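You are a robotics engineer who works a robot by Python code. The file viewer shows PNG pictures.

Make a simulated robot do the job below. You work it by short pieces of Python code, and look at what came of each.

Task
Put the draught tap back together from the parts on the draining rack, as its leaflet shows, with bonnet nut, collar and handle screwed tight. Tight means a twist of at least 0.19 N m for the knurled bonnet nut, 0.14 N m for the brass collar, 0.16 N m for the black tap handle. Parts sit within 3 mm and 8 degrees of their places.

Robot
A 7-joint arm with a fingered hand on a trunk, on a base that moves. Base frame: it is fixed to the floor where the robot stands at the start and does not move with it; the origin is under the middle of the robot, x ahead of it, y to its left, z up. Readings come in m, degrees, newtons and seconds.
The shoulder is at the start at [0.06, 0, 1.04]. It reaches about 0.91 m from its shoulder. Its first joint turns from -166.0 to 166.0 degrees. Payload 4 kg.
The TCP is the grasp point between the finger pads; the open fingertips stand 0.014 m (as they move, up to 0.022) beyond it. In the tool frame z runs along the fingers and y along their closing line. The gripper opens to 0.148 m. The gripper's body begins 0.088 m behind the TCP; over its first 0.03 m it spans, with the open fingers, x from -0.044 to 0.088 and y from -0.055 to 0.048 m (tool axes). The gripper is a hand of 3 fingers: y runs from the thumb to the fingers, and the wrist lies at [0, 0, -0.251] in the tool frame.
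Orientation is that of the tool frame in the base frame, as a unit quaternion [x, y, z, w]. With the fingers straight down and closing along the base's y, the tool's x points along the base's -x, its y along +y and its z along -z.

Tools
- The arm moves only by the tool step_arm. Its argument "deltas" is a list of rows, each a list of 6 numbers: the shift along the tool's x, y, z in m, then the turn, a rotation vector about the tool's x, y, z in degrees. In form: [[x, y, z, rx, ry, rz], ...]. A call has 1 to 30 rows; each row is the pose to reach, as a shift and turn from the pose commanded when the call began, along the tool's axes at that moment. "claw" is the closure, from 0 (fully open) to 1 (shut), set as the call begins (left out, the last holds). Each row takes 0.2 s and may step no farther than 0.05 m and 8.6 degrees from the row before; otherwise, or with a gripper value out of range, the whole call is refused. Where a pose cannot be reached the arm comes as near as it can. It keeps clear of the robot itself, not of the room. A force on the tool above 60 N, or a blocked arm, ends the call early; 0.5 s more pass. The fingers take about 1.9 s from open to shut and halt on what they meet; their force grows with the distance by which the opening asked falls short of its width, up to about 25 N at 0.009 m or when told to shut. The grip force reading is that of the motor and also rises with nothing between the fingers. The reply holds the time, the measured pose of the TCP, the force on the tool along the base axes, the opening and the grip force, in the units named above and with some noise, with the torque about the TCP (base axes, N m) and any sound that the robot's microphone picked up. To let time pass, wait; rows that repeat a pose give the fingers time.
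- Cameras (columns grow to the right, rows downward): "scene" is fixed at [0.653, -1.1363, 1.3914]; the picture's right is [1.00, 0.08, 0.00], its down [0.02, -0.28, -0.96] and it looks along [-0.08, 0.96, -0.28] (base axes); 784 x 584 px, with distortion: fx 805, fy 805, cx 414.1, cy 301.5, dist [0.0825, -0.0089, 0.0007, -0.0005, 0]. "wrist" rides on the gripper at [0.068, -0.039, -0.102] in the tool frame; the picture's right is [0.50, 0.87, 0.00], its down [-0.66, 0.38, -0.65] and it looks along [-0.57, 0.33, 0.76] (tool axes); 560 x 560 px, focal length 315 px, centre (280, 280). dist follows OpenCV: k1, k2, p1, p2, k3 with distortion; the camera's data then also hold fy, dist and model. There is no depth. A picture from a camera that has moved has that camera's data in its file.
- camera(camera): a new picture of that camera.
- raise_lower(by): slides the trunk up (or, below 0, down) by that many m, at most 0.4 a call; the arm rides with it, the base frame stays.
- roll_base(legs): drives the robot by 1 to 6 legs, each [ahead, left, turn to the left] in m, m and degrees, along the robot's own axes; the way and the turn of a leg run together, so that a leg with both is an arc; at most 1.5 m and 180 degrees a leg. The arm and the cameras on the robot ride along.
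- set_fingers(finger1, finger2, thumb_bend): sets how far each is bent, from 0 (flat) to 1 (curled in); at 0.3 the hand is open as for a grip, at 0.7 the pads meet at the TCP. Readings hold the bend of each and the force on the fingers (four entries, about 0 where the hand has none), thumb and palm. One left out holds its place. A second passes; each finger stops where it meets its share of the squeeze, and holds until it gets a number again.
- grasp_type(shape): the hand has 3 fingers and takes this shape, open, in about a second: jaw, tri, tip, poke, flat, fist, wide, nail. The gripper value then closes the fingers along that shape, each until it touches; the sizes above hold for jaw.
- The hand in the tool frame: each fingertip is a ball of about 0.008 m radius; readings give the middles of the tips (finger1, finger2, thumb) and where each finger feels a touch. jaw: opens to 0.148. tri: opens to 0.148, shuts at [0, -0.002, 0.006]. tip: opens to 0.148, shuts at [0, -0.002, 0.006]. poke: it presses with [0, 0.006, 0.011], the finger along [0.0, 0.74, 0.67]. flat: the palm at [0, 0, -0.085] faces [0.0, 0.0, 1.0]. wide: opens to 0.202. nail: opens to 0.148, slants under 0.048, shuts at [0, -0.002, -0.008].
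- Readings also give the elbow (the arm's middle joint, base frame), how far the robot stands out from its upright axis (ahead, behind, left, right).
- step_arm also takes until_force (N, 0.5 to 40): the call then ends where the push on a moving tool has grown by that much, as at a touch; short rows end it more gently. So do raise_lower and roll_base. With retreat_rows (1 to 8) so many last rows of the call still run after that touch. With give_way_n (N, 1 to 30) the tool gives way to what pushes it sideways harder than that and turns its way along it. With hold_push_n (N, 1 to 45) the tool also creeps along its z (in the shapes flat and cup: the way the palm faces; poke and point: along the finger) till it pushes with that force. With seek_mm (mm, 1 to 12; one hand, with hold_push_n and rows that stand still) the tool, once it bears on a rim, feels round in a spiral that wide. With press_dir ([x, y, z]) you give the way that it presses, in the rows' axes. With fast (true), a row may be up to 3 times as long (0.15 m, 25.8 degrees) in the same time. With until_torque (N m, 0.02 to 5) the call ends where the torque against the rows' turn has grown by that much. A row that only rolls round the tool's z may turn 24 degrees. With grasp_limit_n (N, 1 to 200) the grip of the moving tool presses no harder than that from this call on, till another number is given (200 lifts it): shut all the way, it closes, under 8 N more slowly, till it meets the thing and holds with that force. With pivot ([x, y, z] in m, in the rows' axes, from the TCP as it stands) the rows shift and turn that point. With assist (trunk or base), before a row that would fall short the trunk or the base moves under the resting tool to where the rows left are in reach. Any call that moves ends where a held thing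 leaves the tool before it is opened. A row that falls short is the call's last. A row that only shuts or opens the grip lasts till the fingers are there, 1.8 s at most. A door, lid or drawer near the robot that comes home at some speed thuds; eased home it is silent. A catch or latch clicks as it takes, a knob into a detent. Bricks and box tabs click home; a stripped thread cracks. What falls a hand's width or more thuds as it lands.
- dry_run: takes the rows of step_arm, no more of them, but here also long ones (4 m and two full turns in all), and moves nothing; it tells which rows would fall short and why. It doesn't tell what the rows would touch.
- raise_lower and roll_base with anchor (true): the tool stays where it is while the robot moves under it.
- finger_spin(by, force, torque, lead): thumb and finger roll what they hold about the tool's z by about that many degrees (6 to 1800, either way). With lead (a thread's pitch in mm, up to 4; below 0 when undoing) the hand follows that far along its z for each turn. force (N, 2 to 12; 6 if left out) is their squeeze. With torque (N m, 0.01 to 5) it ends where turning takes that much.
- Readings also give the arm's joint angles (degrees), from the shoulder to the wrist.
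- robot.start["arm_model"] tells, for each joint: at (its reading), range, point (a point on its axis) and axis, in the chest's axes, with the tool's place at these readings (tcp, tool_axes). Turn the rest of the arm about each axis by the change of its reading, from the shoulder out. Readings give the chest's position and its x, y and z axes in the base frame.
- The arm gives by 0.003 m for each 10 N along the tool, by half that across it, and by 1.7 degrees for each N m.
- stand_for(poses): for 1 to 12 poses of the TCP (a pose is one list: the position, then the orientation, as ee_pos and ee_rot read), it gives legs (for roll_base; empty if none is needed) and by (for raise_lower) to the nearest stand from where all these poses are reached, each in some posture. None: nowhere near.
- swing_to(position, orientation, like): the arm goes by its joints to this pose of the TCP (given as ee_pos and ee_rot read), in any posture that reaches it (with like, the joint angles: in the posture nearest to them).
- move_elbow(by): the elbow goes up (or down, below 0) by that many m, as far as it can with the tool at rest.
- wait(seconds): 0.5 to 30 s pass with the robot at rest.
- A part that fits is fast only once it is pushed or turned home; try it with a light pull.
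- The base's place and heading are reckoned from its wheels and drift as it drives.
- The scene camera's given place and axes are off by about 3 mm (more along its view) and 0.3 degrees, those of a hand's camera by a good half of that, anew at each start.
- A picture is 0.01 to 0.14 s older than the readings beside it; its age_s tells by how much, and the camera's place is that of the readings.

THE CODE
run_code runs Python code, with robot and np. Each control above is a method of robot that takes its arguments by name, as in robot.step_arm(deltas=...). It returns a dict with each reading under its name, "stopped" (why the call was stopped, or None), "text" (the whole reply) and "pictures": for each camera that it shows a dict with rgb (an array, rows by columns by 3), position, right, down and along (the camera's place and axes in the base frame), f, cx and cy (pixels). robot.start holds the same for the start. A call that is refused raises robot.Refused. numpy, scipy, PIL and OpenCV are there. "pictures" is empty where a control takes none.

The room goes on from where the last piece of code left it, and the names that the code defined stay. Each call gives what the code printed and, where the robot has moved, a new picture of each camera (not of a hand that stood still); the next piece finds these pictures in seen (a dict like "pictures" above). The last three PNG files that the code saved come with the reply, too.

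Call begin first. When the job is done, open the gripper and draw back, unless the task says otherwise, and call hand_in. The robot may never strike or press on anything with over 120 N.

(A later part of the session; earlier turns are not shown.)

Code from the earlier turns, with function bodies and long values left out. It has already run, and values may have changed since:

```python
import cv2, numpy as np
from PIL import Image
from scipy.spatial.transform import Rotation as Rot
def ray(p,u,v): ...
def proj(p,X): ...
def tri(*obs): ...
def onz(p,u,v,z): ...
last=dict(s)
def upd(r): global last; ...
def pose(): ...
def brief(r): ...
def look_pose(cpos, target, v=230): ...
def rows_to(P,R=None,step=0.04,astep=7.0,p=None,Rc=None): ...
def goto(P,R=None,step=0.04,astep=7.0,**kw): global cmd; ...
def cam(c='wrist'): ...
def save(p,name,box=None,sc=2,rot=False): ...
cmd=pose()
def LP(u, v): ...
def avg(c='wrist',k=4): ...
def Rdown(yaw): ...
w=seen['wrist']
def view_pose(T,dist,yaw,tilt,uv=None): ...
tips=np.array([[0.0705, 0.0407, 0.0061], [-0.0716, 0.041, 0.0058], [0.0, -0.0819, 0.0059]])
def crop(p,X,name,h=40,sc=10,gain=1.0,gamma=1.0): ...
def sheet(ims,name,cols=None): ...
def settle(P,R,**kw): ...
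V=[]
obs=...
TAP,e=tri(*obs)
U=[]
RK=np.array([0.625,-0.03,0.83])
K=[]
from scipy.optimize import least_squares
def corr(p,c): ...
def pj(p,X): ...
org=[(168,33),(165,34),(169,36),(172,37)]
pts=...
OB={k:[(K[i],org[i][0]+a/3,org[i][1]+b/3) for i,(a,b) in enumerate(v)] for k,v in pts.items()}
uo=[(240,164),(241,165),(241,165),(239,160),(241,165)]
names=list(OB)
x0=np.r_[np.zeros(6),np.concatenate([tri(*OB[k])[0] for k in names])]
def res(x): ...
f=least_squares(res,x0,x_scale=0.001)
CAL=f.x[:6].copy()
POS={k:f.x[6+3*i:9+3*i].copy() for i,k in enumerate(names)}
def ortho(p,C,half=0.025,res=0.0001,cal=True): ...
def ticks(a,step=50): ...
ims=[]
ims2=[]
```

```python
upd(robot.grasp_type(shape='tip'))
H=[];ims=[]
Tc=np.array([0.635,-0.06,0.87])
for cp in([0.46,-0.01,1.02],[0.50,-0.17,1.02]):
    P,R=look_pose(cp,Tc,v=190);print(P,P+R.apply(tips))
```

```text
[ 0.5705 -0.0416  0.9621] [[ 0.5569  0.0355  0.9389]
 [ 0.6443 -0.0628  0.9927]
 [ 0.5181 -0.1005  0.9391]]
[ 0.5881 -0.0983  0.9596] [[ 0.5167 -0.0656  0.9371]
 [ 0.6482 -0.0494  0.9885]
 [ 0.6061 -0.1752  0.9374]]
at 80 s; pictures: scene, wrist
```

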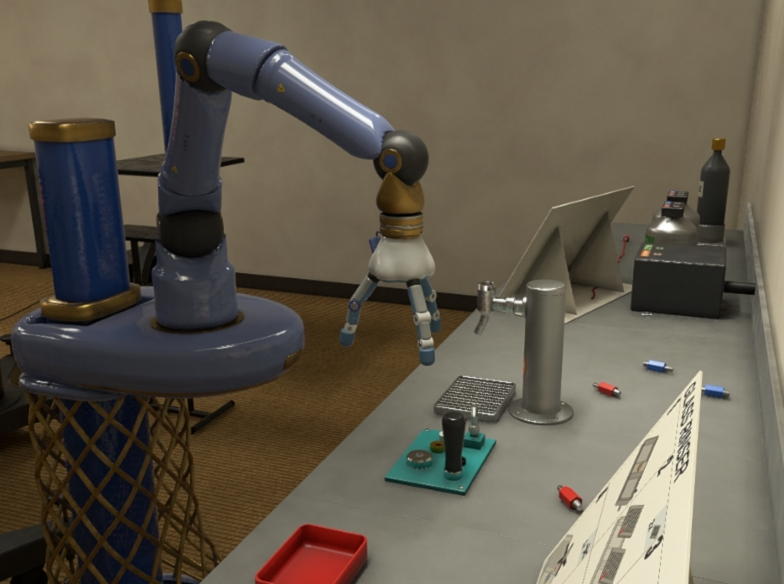

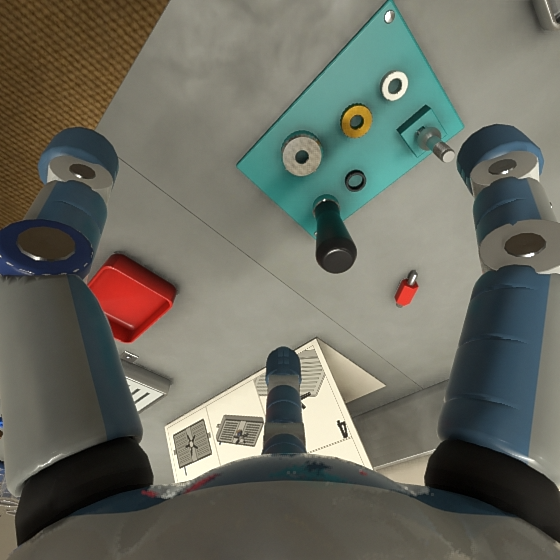

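```python
P,R=look_pose([0.44,-0.01,0.98],Tc,v=200);print(P,P+R.apply(tips))
goto([0.54,-0.04,1.02],R)
r=settle(P,R);brief(r)
H.append(avg(k=6))
save(H[0],'a.png',box=(170,110,390,310),sc=6,rot=True)
```

```text
[ 0.5588 -0.0405  0.9411] [[ 0.5471  0.0352  0.9127]
 [ 0.6275 -0.0582  0.9835]
 [ 0.512  -0.1018  0.913 ]]
{'time_s': 84.3, 'ee_pos': [0.5598, -0.0395, 0.9412], 'ee_rot': [0.358, 0.885, 0.041, 0.295], 'contact_force': [-0.3, 0.3, 0.1], 'ft_torque': [0.02, 0.01, 0.02], 'gripper_width': 0.1483, 'finger_force': 0.1, 'joint angles': [55.7, 24.7, 35.4, 133.1, -18.3, -5.2, -69.6], 'stopped': None}
at 84 s; pictures: scene, wrist, a.png
```

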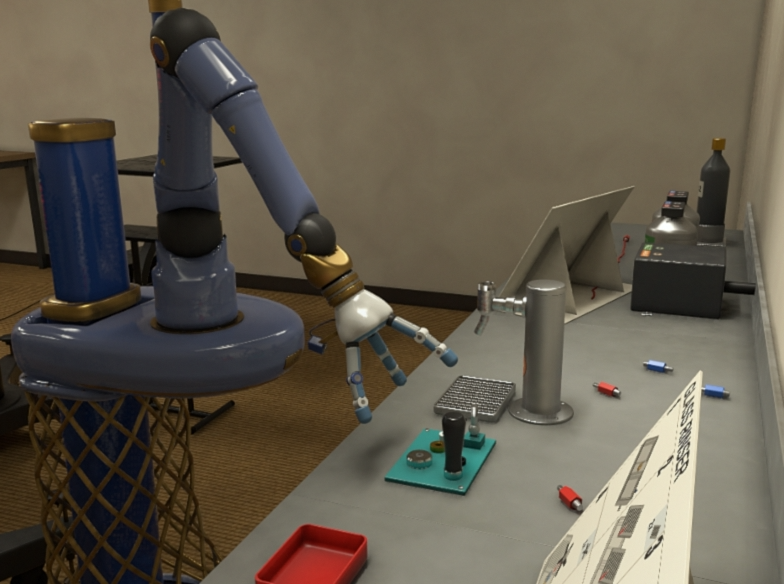

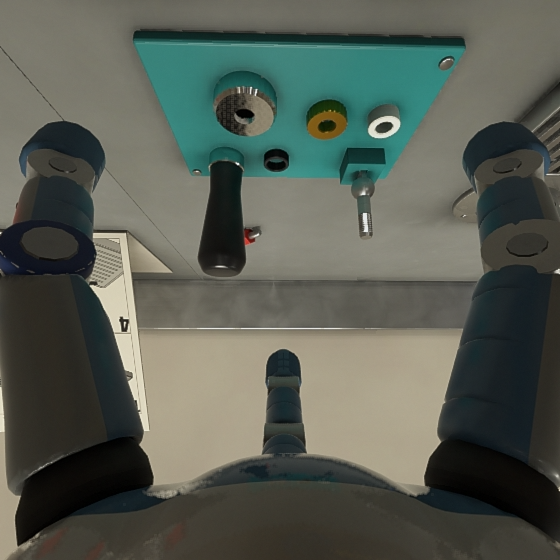

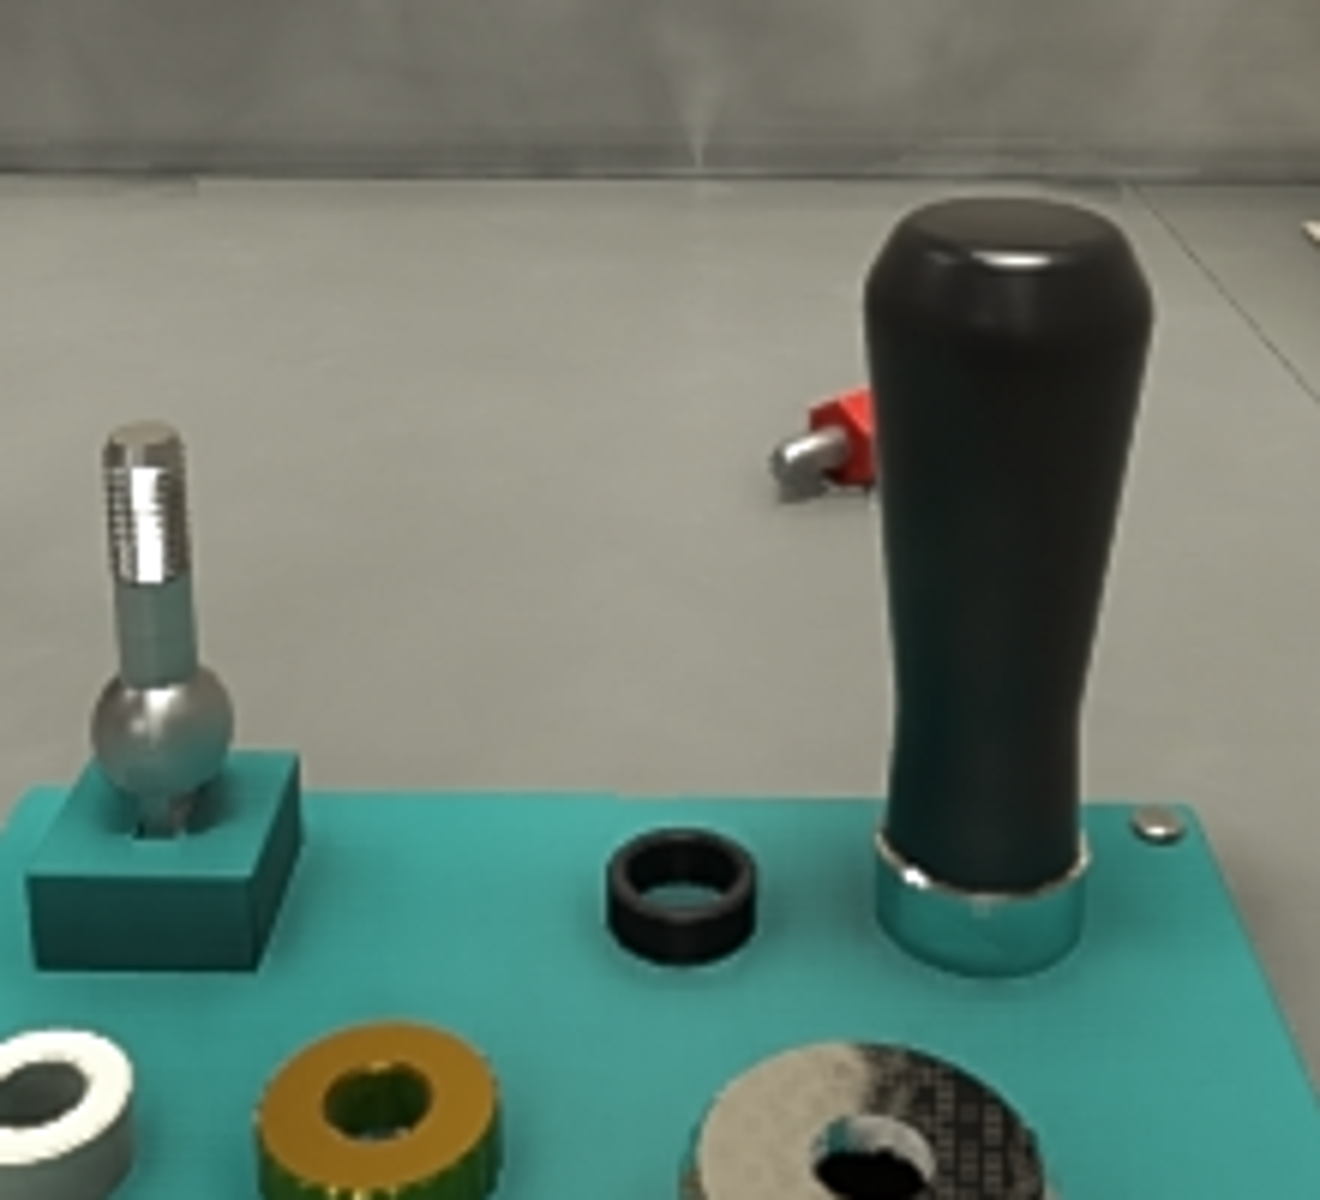

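```python
def hc(x,y): return (H[0],390-x/6,310-y/6)
OB['black'].append(hc(683,868));OB['lever'].append(hc(143,435));OB['brass'].append(hc(378,1102));OB['white'].append(hc(42,1092));OB['nut'].append(hc(872,1158))
f=least_squares(res,f.x,x_scale=0.001)
print(f.x[:3],np.degrees(f.x[3:6]));print(f.fun.round(1))
CAL=f.x[:6].copy();POS={k:f.x[6+3*i:9+3*i].copy() for i,k in enumerate(names)};print(POS)
def ctri(*o): return tri(*[(corr(p,CAL),u,v) for p,u,v in o])
def zat(o,xy):
    c,d=ray(corr(o[0],CAL),o[1],o[2]);t=((np.array(xy[:2])-c[:2])@d[:2])/(d[:2]@d[:2]);return c+t*d
print('handle top',ctri(hc(1010,228),(K[3],429,180),(seen['wrist'],221.7,272)))
print('screw',ctri((H[0],446,63),(K[3],197.5,190),(K[2],169+75/3,36+63/3)))
print('corner',ctri((H[0],466,47),(K[3],172+55/3,37+478/3),(K[2],169+38/3,36+36/3)))
N=np.array([0.963,-0.268,0])
print('black bottom',zat(hc(683,965),POS['black']-0.0095*N),zat(hc(683,908),POS['black']-0.0095*N))
print('ball',zat(hc(163,733),POS['lever']),'thread',zat(hc(152,582),POS['lever']-0.004*N))
print('block',zat(hc(140,877),POS['lever']-0.014*N),zat(hc(147,969),POS['lever']-0.014*N))
save(H[0],'a.png',box=(200,60,420,180),sc=6,rot=True)
save(K[3],'b.png',box=(350,90,470,220),sc=6)
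```

```text
[-0.0015  0.0025 -0.0099] [-0.3447 -0.1891  0.0452]
[-0.3  1.  -1.1 -1.3 -0.2  0.1  1.3 -0.3  0.6  0.   0.1  1.3 -0.8 -0.9 -0.4 -0.1  1.1 -0.5 -0.   0.  -0.2  1.2 -0.9 -0.9 -0.2  0.1  0.9 -0.6  0.4
  0.1  0.2  2.4 -1.3 -1.  -0.5 -0.4  0.8 -0.4 -0.2 -0.2  0.   1.8 -1.2 -0.4 -0.3  0.3  1.   0.   0.7 -0.8  0.8  0.3 -0.8  0.1  0.6 -0.5 -0.4 -0.1
  0.8  0.1 -0.8  1.   0.5 -1.9 -0.2  0.8 -0.3  0.5 -2.  -0.8 -0.4  0.1]
{'nut': array([ 0.5847, -0.0702,  0.8426]), 'brass': array([ 0.6109, -0.0229,  0.8377]), 'white': array([0.6204, 0.013 , 0.8386]), 'lever': array([ 0.665 , -0.0013,  0.8967]), 'black': array([ 0.6445, -0.0659,  0.8368]), 'tap': array([0.6798, 0.1749, 1.0394])}
handle top (array([ 0.6382, -0.1059,  0.9241]), [0.0, 0.0, 0.0])
screw (array([0.5889, 0.0445, 0.829 ]), [0.0002, 0.0006, 0.0007])
corner (array([0.5828, 0.0522, 0.8278]), [0.0008, 0.0008, 0.0015])
black bottom [ 0.6351 -0.064   0.8299] [ 0.6351 -0.064   0.8383]
ball [ 0.665 -0.001  0.855] thread [ 0.6612 -0.0011  0.8785]
block [0.6515 0.0025 0.843 ] [0.6515 0.0025 0.8296]
at 84 s; pictures: a.png, b.png
```

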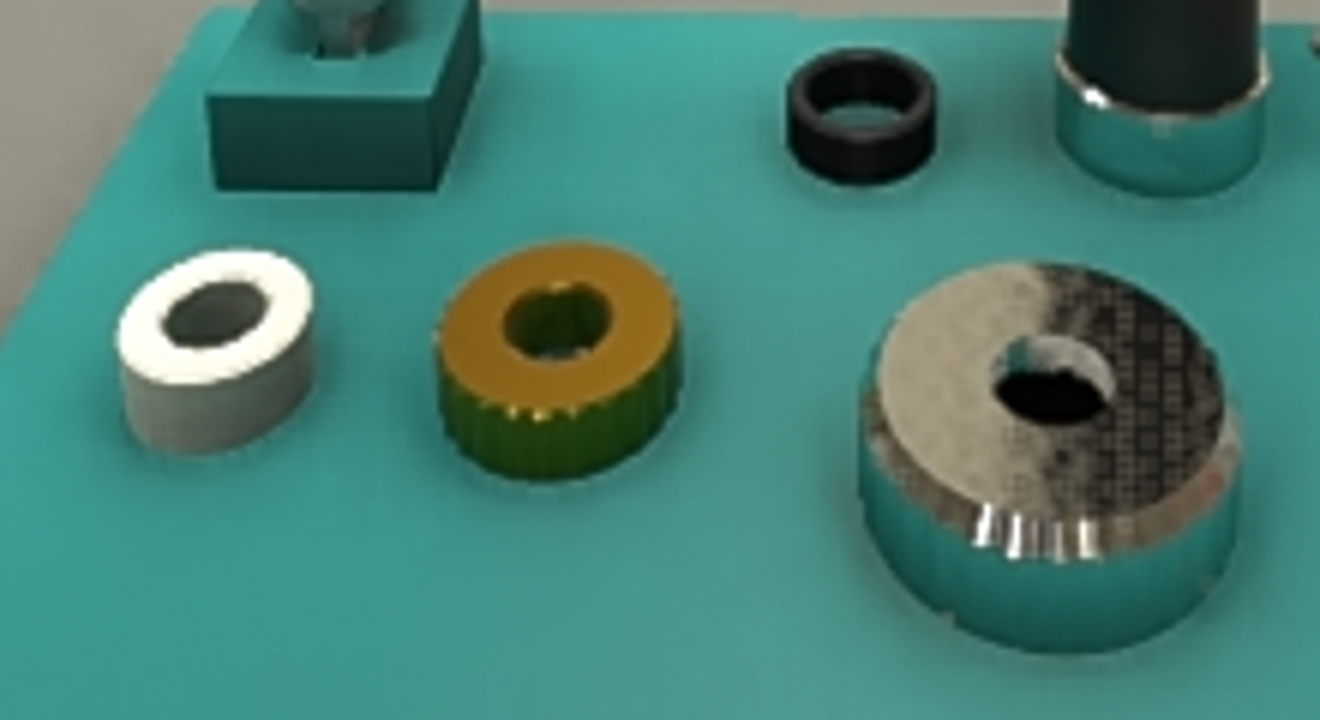

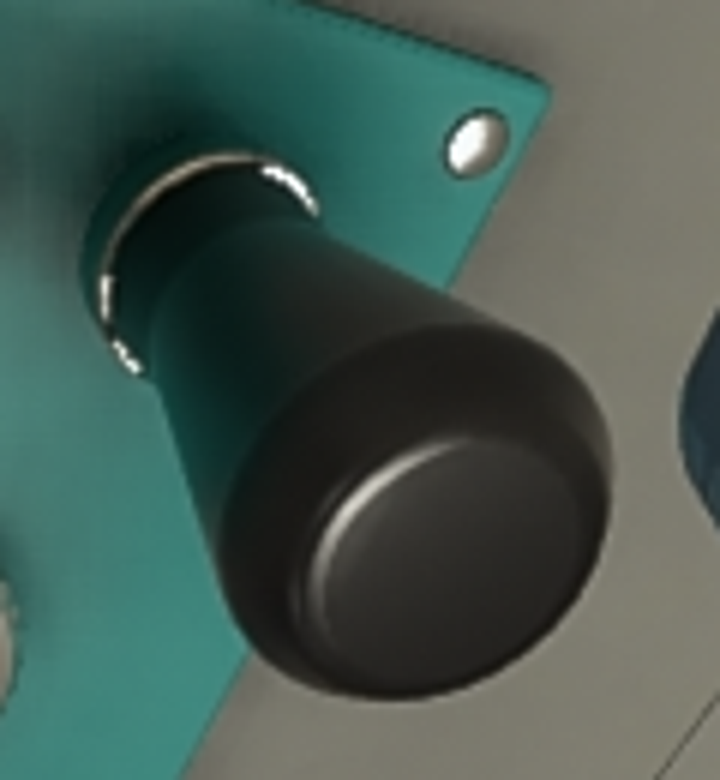

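```python
views=[]
for k in names:
    for p,u,v in OB[k]:
        if not any(p is q for q in views): views.append(p)
def vid(p): return [i for i,q in enumerate(views) if q is p][0]
def fit(sf,sk,sv,sr):
    nV=len(views);n0=6+3*len(names)
    def rs_(x):
        o=[];qs=[]
        for j,p in enumerate(views):
            q=corr(p,x[:6]+np.r_[0,0,0,x[n0+2+6*j+3:n0+2+6*j+6]]);q['position']=q['position']+x[n0+2+6*j:n0+2+6*j+3];q['f']=315.2*(1+x[n0]);qs.append(q)
        for i,k in enumerate(names):
            for p,u,v in OB[k]:
                e=pj(qs[vid(p)],x[6+3*i:9+3*i])[0]-280;e=e*(1+x[n0+1]*(e@e)/315**2)+280
                o+=list((e-[u,v])/0.35)
        pv=x[n0+2:].reshape(-1,6)
        return np.r_[o,x[:2]/0.002,x[2]/0.003,x[3:6]/0.003,x[n0]/sf,x[n0+1]/sk,(pv[:,:3]/sv).ravel(),(pv[:,3:]/sr).ravel()]
    g=least_squares(rs_,np.r_[f.x,np.zeros(2+6*nV)],x_scale=0.001)
    print('cost',round(g.cost,1),g.x[:3],np.degrees(g.x[3:6]),g.x[n0:n0+2])
    print({k:g.x[6+3*i:9+3*i].round(4).tolist() for i,k in enumerate(names)})
    return g,n0
g,n0=fit(1e-5,1e-5,0.0007,0.001);print((g.x[n0+2:].reshape(-1,6)*1000).round(1))
g2,n0=fit(0.02,1e-5,0.0007,0.001)
g3,n0=fit(0.02,0.05,0.0007,0.001)
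```

```text
cost 18.6 [-0.0017 -0.0004 -0.0021] [-0.1377 -0.0734  0.1085] [ 0. -0.]
{'nut': [0.586, -0.0689, 0.8413], 'brass': [0.6113, -0.0231, 0.8365], 'white': [0.6206, 0.0118, 0.8374], 'lever': [0.6639, -0.0023, 0.8938], 'black': [0.6441, -0.0649, 0.8355], 'tap': [0.6797, 0.1749, 1.0359]}
[[ 0.9  0.2  1.1 -0.5 -0.1 -0.4]
 [-0.8 -0.5 -0.5 -0.  -0.4  0.1]
 [-0.3  0.1  0.1 -0.4 -0.  -0.2]
 [ 0.1 -0.5 -0.1  0.   0.2  0.1]
 [ 0.2  0.7 -0.6  0.5  0.2  0.6]
 [ 0.4  0.2  0.  -0.1  0.1  0.1]
 [-0.3  0.  -0.   0.  -0.1 -0.1]
 [ 0.5 -0.   0.   0.2  0.1  0. ]
 [-0.   0.2 -0.   0.  -0.1 -0. ]
 [ 0.2 -0.2  0.  -0.   0.1  0. ]
 [-0.2 -0.6  0.2 -0.2 -0.2 -0. ]
 [-0.9  0.1 -0.4  0.3  0.   0. ]
 [ 0.2  0.2  0.2 -0.1 -0.  -0. ]]
cost 18.1 [-0.0017 -0.0005 -0.0025] [-0.0725 -0.07    0.092 ] [ 0.007 -0.   ]
{'nut': [0.5862, -0.0688, 0.8413], 'brass': [0.6114, -0.0231, 0.8365], 'white': [0.6206, 0.0116, 0.8374], 'lever': [0.6638, -0.0024, 0.8934], 'black': [0.6441, -0.0647, 0.8356], 'tap': [0.6797, 0.1749, 1.0355]}
cost 17.8 [-0.0017 -0.0002 -0.0021] [-0.1067 -0.0802  0.0977] [ 0.002  -0.0082]
{'nut': [0.5859, -0.069, 0.8413], 'brass': [0.6113, -0.0231, 0.8365], 'white': [0.6206, 0.0119, 0.8373], 'lever': [0.6639, -0.0023, 0.8938], 'black': [0.6442, -0.0649, 0.8355], 'tap': [0.6797, 0.1749, 1.0361]}
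at 84 s; pictures: none, as the robot has not moved
```

```python
CAL=g.x[:6].copy();POS={k:g.x[6+3*i:9+3*i].copy() for i,k in enumerate(names)}
CAMP=np.array([0.0675,-0.039,-0.102])
cz=np.array([-0.0675,0.039,0]);cz/=np.linalg.norm(cz)
al=cz*0.6524+np.array([0,0,0.7578]);al/=np.linalg.norm(al);rt=np.array([0.5,0.8660254,0]);rt-=al*(al@rt);rt/=np.linalg.norm(rt)
CAMR=np.stack([rt,np.cross(al,rt),al],1)
def tpose(p):
    R=Rot.from_matrix(np.stack([p['right'],p['down'],p['along']],1)@CAMR.T)
    return np.array(p['position'])-R.apply(CAMP),R
for p,e in zip(K,[[0.6248,-0.0289,0.9759],[0.625,-0.0291,0.9753],[0.624,-0.0307,0.9741],[0.6261,-0.0298,0.9763]]):
    print(tpose(p)[0],(np.array(e)-tpose(p)[0])*1000,g.x[n0+2:].reshape(-1,6)[vid(p),:3]*1000)
TC=corr({'position':CAMP,'right':CAMR[:,0],'down':CAMR[:,1],'along':CAMR[:,2],'f':315.2,'cx':280.,'cy':280.},CAL)  # camera in tool frame
def fingerpt(u,v,off=0.009):
    o,d=ray(TC,u,v);nn=np.array([0.5,-0.866,0]);t=(off-o@nn)/(d@nn);X=o+t*d
    return X@np.array([0.866,0.5,0]),X[2]
for nm,uv in[('knuckle',(115,250)),('distal',(211,229)),('nail knuckle',(99,247)),('nail distal',(200,225))]: print(nm,fingerpt(*uv))
HND,e=ctri(hc(1010,228),(K[3],350+450/6,90+555/6));print(HND,e)
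for k in['nut','brass','lever','white']:
    d=POS[k]-POS['black'];print(k,np.hypot(*d[:2]),np.degrees(np.arctan2(d[1],d[0])))
d=HND-POS['black'];print(np.hypot(*d[:2]),np.degrees(np.arctan2(d[1],d[0])))
```

```text
[ 0.6253 -0.0285  0.9748] [-0.5352 -0.3642  1.08  ] [0.8616 0.1782 1.0524]
[ 0.6273 -0.0281  0.9749] [-2.264  -0.9571  0.3634] [-0.7657 -0.5395 -0.4775]
[ 0.6259 -0.0294  0.9739] [-1.8899 -1.2632  0.2044] [-0.3478  0.1052  0.1359]
[ 0.6261 -0.0284  0.9747] [-0.0363 -1.4082  1.571 ] [ 0.0728 -0.486  -0.0941]
knuckle (np.float64(-0.14966195604533244), np.float64(0.10327366656864623))
distal (np.float64(-0.04090380697163146), np.float64(0.046379383810118247))
nail knuckle (np.float64(-0.18981762260916887), np.float64(0.1363673265987654))
nail distal (np.float64(-0.05195721443766209), np.float64(0.05984805377816313))
[ 0.6362 -0.1028  0.9208] [0.0006, 0.0006]
nut 0.0582518881521214 -176.04334023899182
brass 0.05313757151309784 128.10908377973703
lever 0.06563723853049477 72.5101829018211
white 0.08026758243915894 107.0759960949201
0.03876908381227201 -101.77985949748104
at 84 s; pictures: none, as the robot has not moved
```

```python
def thumbpt(u,v,off=0.009):
    o,d=ray(TC,u,v);t=(off-o[0])/d[0];X=o+t*d
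    return round(-X[1],4),round(X[2],4)
for nm,uv in[('knuckle',(115,250)),('distal',(211,229)),('nail knuckle',(99,247)),('nail distal',(200,225))]: print(nm,thumbpt(*uv))
def est():
    p=cam();Pc,Rc=tpose(p)
    return (Pc+np.array(last['ee_pos']))/2,Rc,p
def mv(P=None,R=None,d=None,step=0.04,astep=7.0,hold=0,**kw):
    # move from the tracked commanded pose
    global cmd
    if P is None: P=cmd[0]+np.array(d if d is not None else [0,0,0],float)
    if R is None: R=cmd[1]
    rows=rows_to(P,R,step,astep)
    while len(rows)>30-hold:
        k=30-hold;r=upd(robot.step_arm(deltas=rows[:k],**kw))
        if r['stopped']: print('STOP',r['stopped']);sync();return r
        q=np.array(rows[k-1]);cmd=(cmd[0]+cmd[1].apply(q[:3]),cmd[1]*Rot.from_rotvec(np.radians(q[3:])));rows=rows_to(P,R,step,astep)
    r=upd(robot.step_arm(deltas=rows+[rows[-1]]*hold,**kw))
    if r['stopped']: print('STOP',r['stopped']);sync()
    else: cmd=(np.array(P,float),R)
    return r
def sync():
    global cmd
    P,R,p=est();cmd=(P,R)
def st(r=None):
    r=r or last
    print('t',r['time_s'],'pos',r['ee_pos'],'F',r.get('mean force',r['contact_force']),'T',r['ft_torque'],'w',r['gripper_width'],'g',r['finger_force'],r['finger forces'],'j7',r['joint angles'][6],r.get('sound',''))
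sync()
mv([0.56,-0.04,1.0])
B=POS['black']
r=mv([B[0],B[1],0.99],Rdown(-66),claw=0.8,hold=2);st()
P,R,p=est();print(P,cmd[0],np.degrees((cmd[1].inv()*R).as_rotvec()))
print(last['joint angles'],last['elbow'])
```

```text
knuckle (np.float64(0.054), np.float64(-0.0402))
distal (np.float64(0.0335), np.float64(-0.014))
nail knuckle (np.float64(0.0573), np.float64(-0.0412))
nail distal (np.float64(0.0372), np.float64(-0.0146))
t 87.2 pos [0.6442, -0.0659, 0.9889] F [0.29, -0.14, -0.09] T [0.03, 0.03, -0.02] w 0.0372 g 9.4 [0.0, 0.0, 0.1, 0.0, 0.0, 0.0] j7 -39.4 
[ 0.6443 -0.0657  0.9891] [ 0.6441 -0.0649  0.99  ] [-0.3062  0.0016  0.6033]
[31.8, 42.7, 29.0, 77.7, -21.0, 64.8, -39.4] [0.3516, 0.0321, 1.347]
at 87 s; pictures: scene, wrist
```

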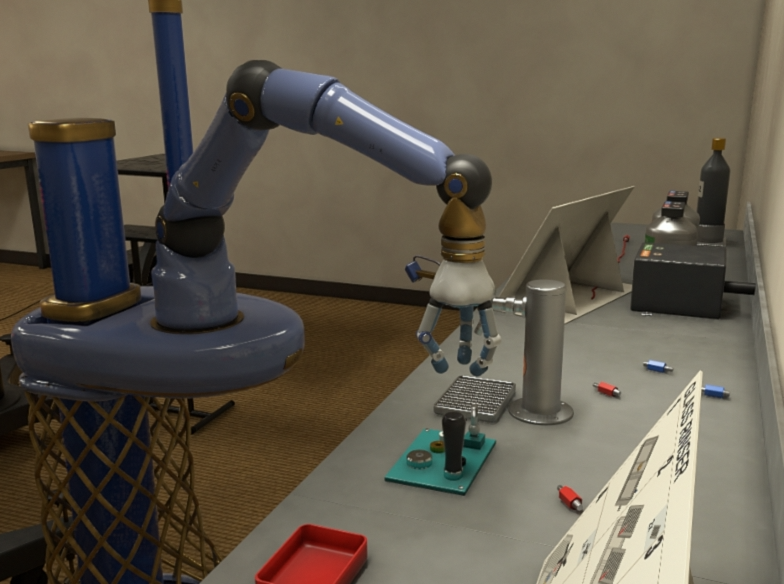

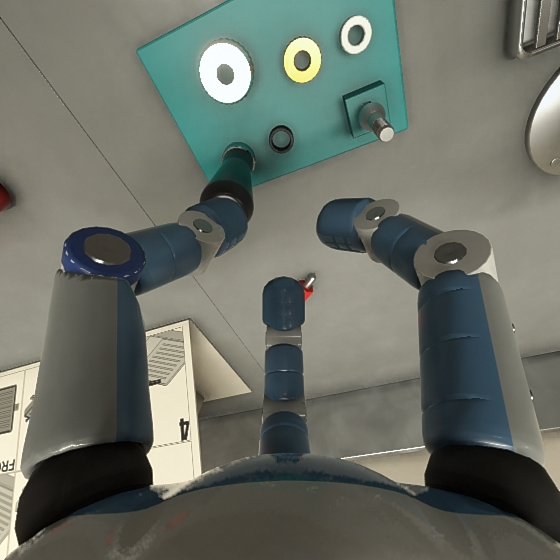

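```python
print('seam',onz(corr(K[3],CAL),385,320,0.82),onz(corr(K[3],CAL),560,85,0.82))
print('red',onz(corr(p,CAL),308,288,0.827))
def pix2z(p,u,v,z): return onz(corr(p,CAL),u,v,z)
def ov(p,circles,name=None,c=None,h=60,sc=8,gamma=0.8):
    # circles: (centre,radius,colour) in base frame
    q=corr(p,CAL)
    if c is None: c=pj(q,circles[0][0])[0]
    x0,y0=int(c[0]-h),int(c[1]-h)
    a=p['rgb'][max(y0,0):y0+2*h,x0:x0+2*h].astype(float)/255;y0=max(y0,0)
    a=cv2.resize((a**gamma*255).astype(np.uint8),None,fx=sc,fy=sc,interpolation=cv2.INTER_CUBIC)
    for C,rr,col in circles:
        t=np.linspace(0,2*np.pi,37)[:-1]
        uv=(pj(q,np.array(C)+rr*np.stack([np.cos(t),np.sin(t),0*t],1))-[x0,y0])*sc
        for u,v in uv: cv2.circle(a,(int(u),int(v)),1,col,-1)
    I=Image.fromarray(a)
    if name: I.save(name)
    return I,(x0,y0)
RED,GRN,YEL=(255,0,0),(0,255,0),(255,255,0)
r=mv([HND[0],HND[1],0.945],Rdown(-90),claw=0.66,hold=4,step=0.02);st()
P,R,p=est();print(P)
print(ov(p,[(HND,0.0105,RED),(HND-[0,0,0.009],0.015,GRN),([HND[0],HND[1],0.8275],0.0135,YEL)],'a.png',h=70,sc=7)[1])
```

```text
seam [ 0.4177 -0.1536  0.82  ] [ 0.6636 -0.2247  0.82  ]
red [ 0.7938 -0.1383  0.827 ]
t 89.0 pos [0.6353, -0.1026, 0.9442] F [0.01, -0.41, -0.35] T [0.01, 0.02, -0.04] w 0.049 g 0.1 [0.0, 0.1, 0.0, 0.1, 0.0, 0.1] j7 -21.6 
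[ 0.6355 -0.103   0.9447]
(215, 160)
at 89 s; pictures: scene, wrist, a.png
```

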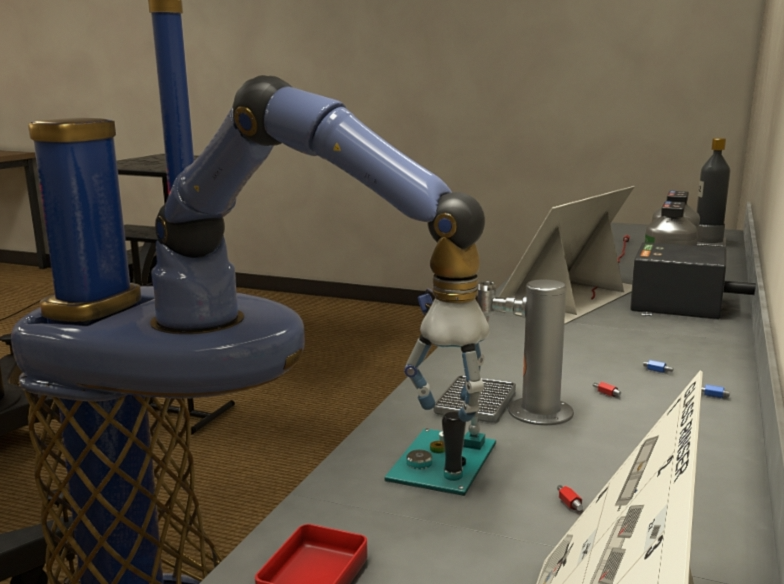

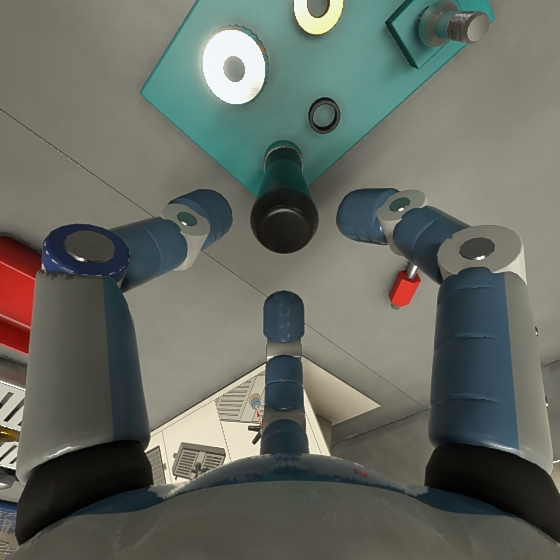

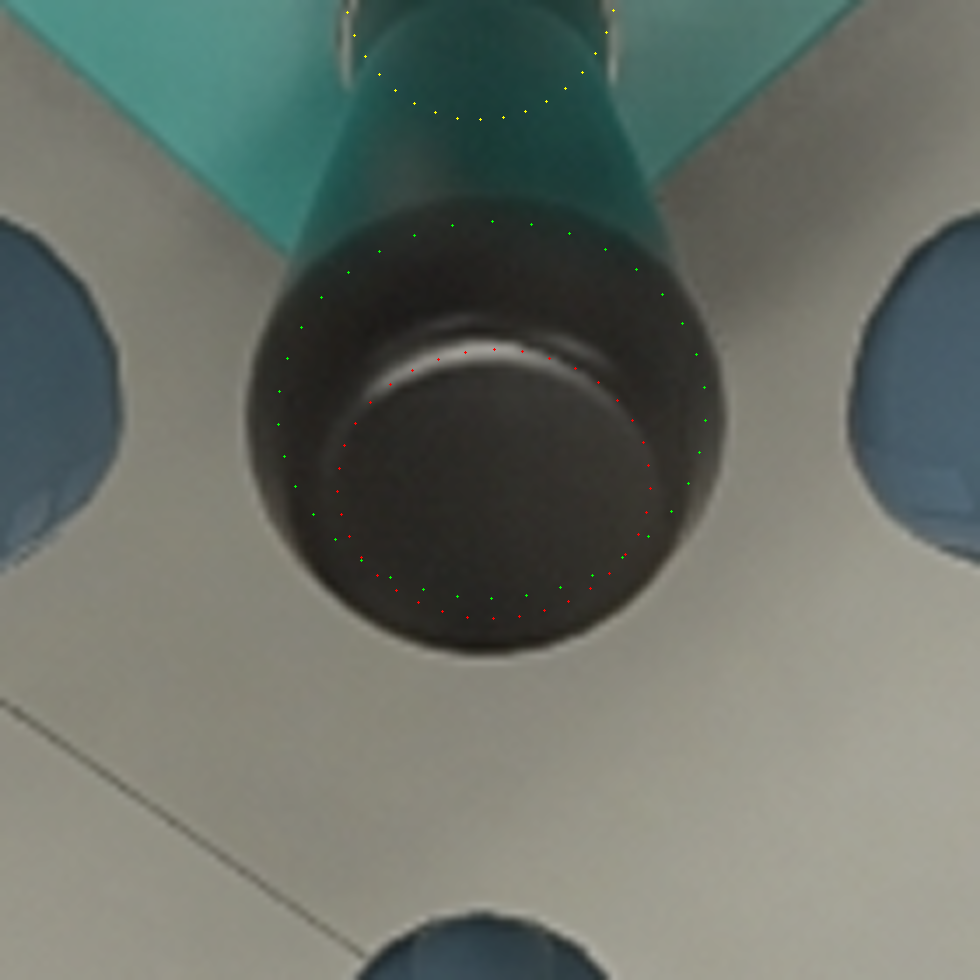

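```python
r=mv([HND[0],HND[1],0.903],step=0.01,until_force=3);st()
r=mv(hold=2,claw=1.0,grasp_limit_n=8);st();print(r['fingertips'])
r=mv(hold=3);st()
r=mv(d=[0,0,0.004],step=0.002,hold=3);st()
r=mv(d=[0,0,0.02],step=0.005,hold=3);st();print(r['fingertips'])
crop(avg('scene'),[0.62,-0.105,0.89],'a.png',h=70,sc=6)
```

```text
t 91.2 pos [0.636, -0.1032, 0.9005] F [-0.2, -0.8, 0.6] T [0.03, 0.0, 0.01] w 0.049 g 0.0 [0.1, 0.0, 0.0, 0.0, 0.0, 0.0] j7 -20.9 
t 92.9 pos [0.6359, -0.1031, 0.9004] F [-0.17, -0.03, 0.14] T [0.03, 0.02, 0.02] w 0.025 g 8.1 [6.5, 7.2, 0.0, 0.0, 7.4, 0.1] j7 -20.9 
[[0.0184, 0.0108, 0.0064], [-0.0203, 0.0121, 0.0064], [-0.0005, -0.0176, 0.0065]]
t 93.8 pos [0.6359, -0.1032, 0.9004] F [-0.16, 0.02, 0.04] T [-0.01, -0.01, -0.04] w 0.025 g 7.7 [6.6, 7.2, 0.1, 0.0, 7.2, 0.1] j7 -20.9 
t 95.1 pos [0.6353, -0.1019, 0.9063] F [-0.33, 0.08, -0.76] T [0.02, 0.02, -0.02] w 0.025 g 8.1 [6.6, 7.2, 0.0, 0.0, 7.4, 0.1] j7 -21.0 
t 96.8 pos [0.6363, -0.1031, 0.9254] F [-0.16, -0.34, -0.77] T [0.0, -0.02, 0.01] w 0.025 g 7.7 [6.6, 7.2, 0.0, 0.1, 7.3, 0.0] j7 -21.4 
[[0.0184, 0.0108, 0.0064], [-0.0203, 0.0121, 0.0064], [-0.0005, -0.0176, 0.0065]]
at 97 s; pictures: scene, wrist, a.png
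```

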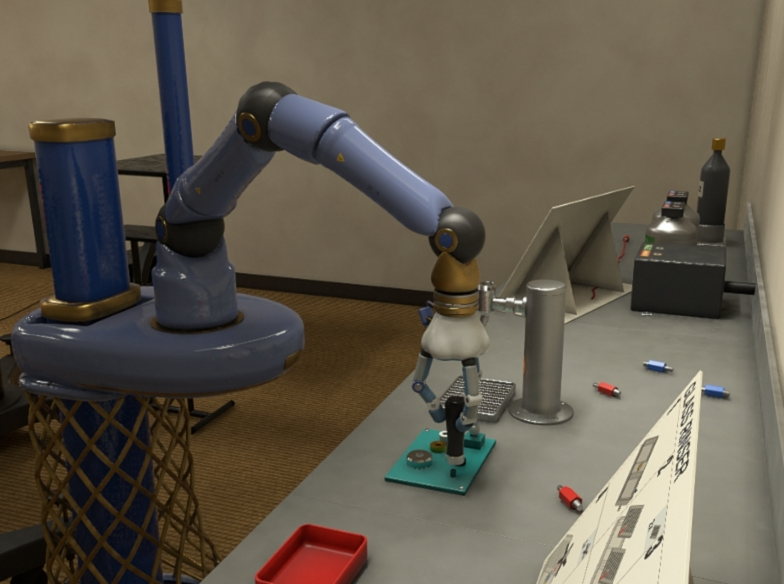

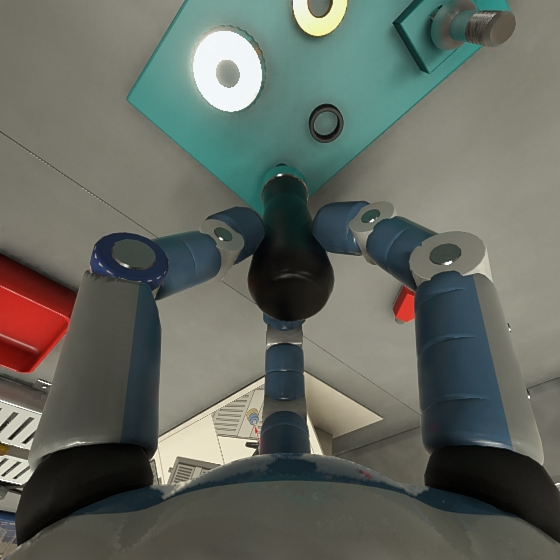

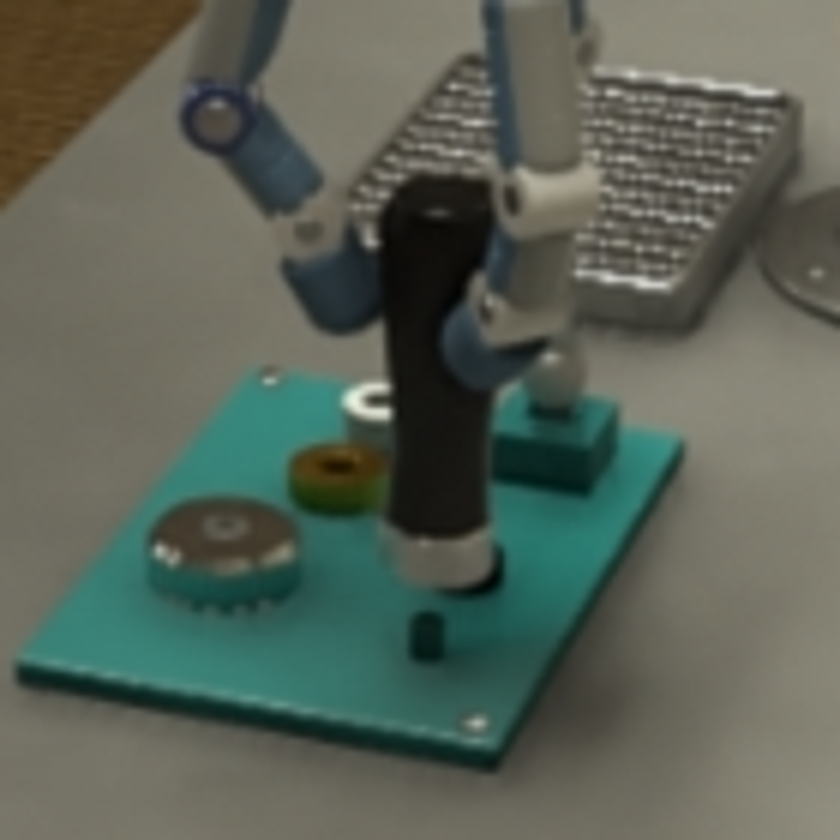

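```python
def gc(r=None,rad=None):
    t=np.array((r or last)['fingertips'])
    A=2*(t[1:,:2]-t[0,:2]);b=(t[1:,:2]**2).sum(1)-(t[0,:2]**2).sum()
    c=np.linalg.solve(A,b);return np.r_[c,t[:,2].mean()],np.linalg.norm(t[0,:2]-c)
print(gc())
r=mv([0.61,-0.18,0.927],step=0.015);st()
r=mv([0.61,-0.18,0.903],step=0.008,hold=3);st()
crop(avg('scene'),[0.60,-0.18,0.87],'a.png',h=60,sc=7)
r=mv(d=[0,0,-0.016],step=0.001,until_force=1.5);st()
r=upd(robot.wait(seconds=0.6));st()
crop(avg('scene'),[0.60,-0.18,0.87],'b.png',h=60,sc=7)
```

```text
(array([-0.0012,  0.0034,  0.0064]), np.float64(0.02098143821926145))
t 98.4 pos [0.6083, -0.1796, 0.926] F [0.0, 0.1, 0.4] T [0.0, 0.0, 0.01] w 0.025 g 8.1 [6.6, 7.1, 0.1, 0.0, 7.3, 0.0] j7 -30.5 
t 99.8 pos [0.6095, -0.1802, 0.902] F [0.08, -0.18, -1.04] T [0.0, -0.03, 0.0] w 0.025 g 8.1 [6.6, 7.1, 0.1, 0.1, 7.3, 0.0] j7 -30.2 
STOP stopped in row 11: the force on the tool changed by as much as was asked; the commanded pose now lies on the row's line, as far along as the tool got
t 102.6 pos [0.6086, -0.1795, 0.893] F [-0.6, 0.5, -1.0] T [0.0, 0.02, -0.01] w 0.0255 g 7.9 [7.1, 8.0, 0.0, 0.0, 7.0, 0.0] j7 -30.2 
t 103.2 pos [0.6077, -0.1805, 0.8917] F [0.2, 0.24, -1.08] T [0.03, 0.03, -0.03] w 0.0255 g 8.4 [6.8, 7.9, 0.0, 0.1, 7.3, 0.0] j7 -30.1
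at 103 s; pictures: scene, wrist, a.png, b.png
```

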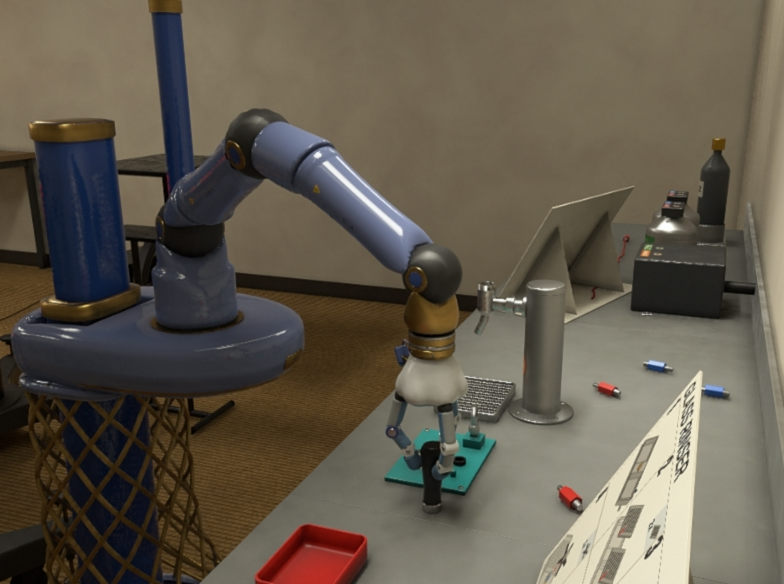

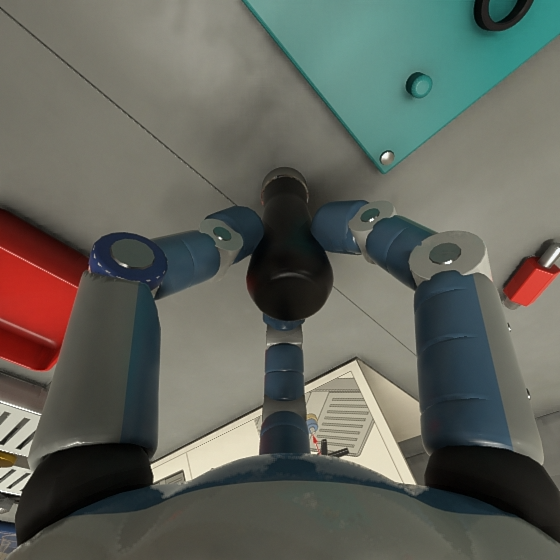

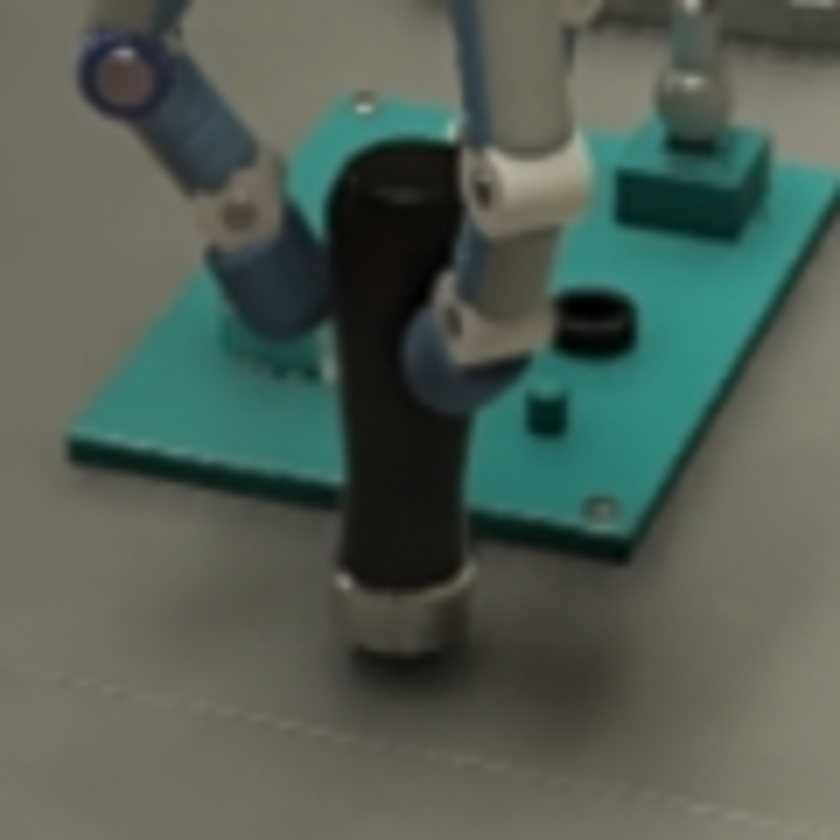

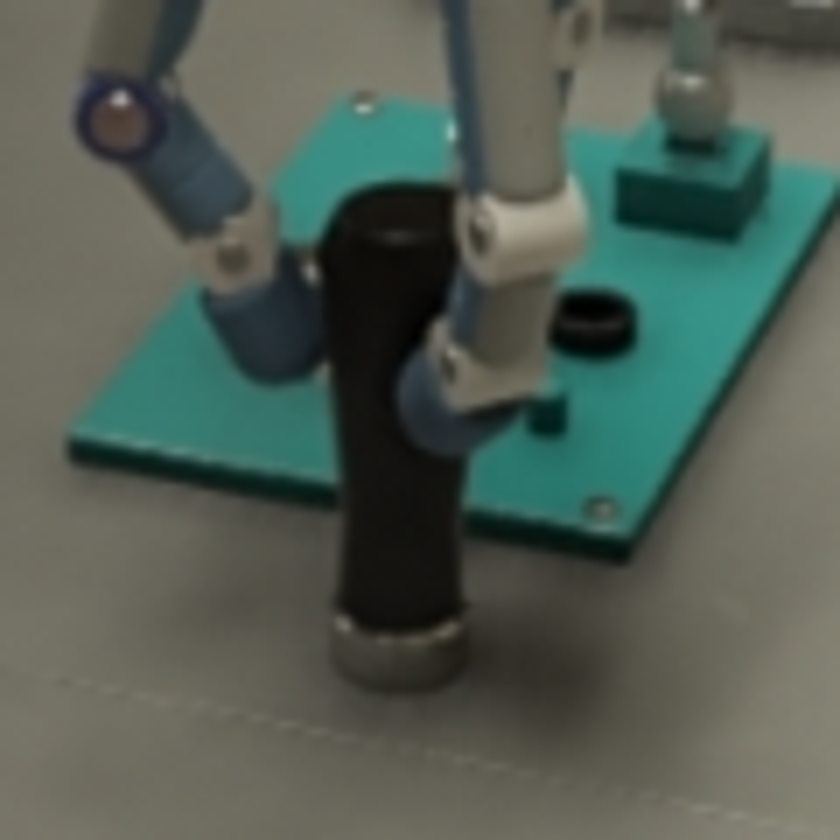

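```python
P,R,p=est();print(P,cmd[0])
Pc,Rc=tpose(p)
c,_=gc();C=Pc+Rc.apply(c);print(C)
zt=Pc[2]+0.0190
print(ov(p,[([C[0],C[1],zt],0.0105,RED),([C[0],C[1],zt-0.009],0.0168,GRN),([C[0],C[1],zt-0.0935],0.0135,YEL),([C[0],C[1],zt-0.0835],0.0135,RED)],'a.png',c=(285,245),h=85,sc=6,gamma=0.6)[1])
```

```text
[ 0.6088 -0.1803  0.892 ] [ 0.6087 -0.1798  0.8931]
[ 0.6113 -0.1803  0.8869]
(200, 160)
at 103 s; pictures: a.png
```

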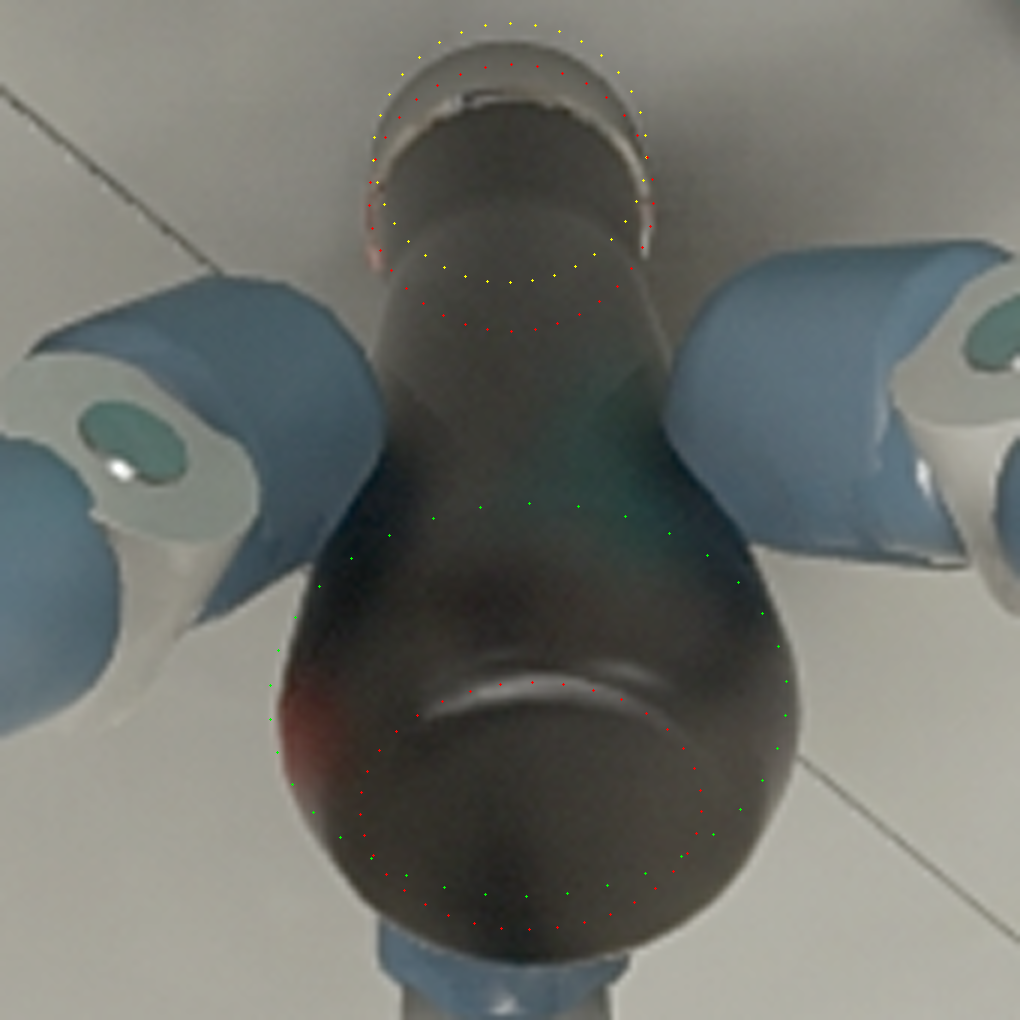

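```python
r=mv(d=[0,0,-0.0008],hold=3);st()
r=mv(hold=3,grasp_limit_n=2);st()
r=mv(hold=4,claw=0.76);st()
r=mv(hold=4,claw=0.64);st()
crop(avg('scene'),[0.60,-0.18,0.87],'a.png',h=60,sc=7)
r=mv(d=[0,0,0.06],step=0.015,hold=2);st()
```

```text
t 104.0 pos [0.6072, -0.1806, 0.8915] F [-0.08, -0.07, 0.24] T [0.01, 0.0, -0.03] w 0.0255 g 8.0 [6.7, 7.9, 0.0, 0.1, 7.2, 0.0] j7 -30.2 
t 104.9 pos [0.6078, -0.1806, 0.8926] F [-0.45, -0.19, 0.67] T [0.0, -0.04, -0.02] w 0.0256 g 2.2 [2.4, 2.9, 0.0, 0.0, 2.7, 0.0] j7 -30.2 
t 106.7 pos [0.6092, -0.1797, 0.8906] F [-0.01, -0.2, 0.56] T [-0.01, 0.0, -0.01] w 0.0353 g 0.0 [0.0, 0.1, 0.0, 0.0, 0.0, 0.0] j7 -30.1 
t 108.3 pos [0.6092, -0.1797, 0.8906] F [0.12, -0.09, 0.12] T [-0.01, -0.01, -0.01] w 0.0522 g 0.1 [0.0, 0.0, 0.1, 0.0, 0.0, 0.1] j7 -30.1 
t 109.6 pos [0.6093, -0.1804, 0.9513] F [-0.4, 0.17, 0.27] T [0.0, 0.06, 0.0] w 0.0528 g 0.0 [0.1, 0.1, 0.0, 0.0, 0.0, 0.0] j7 -31.2
at 110 s; pictures: scene, wrist, a.png
```

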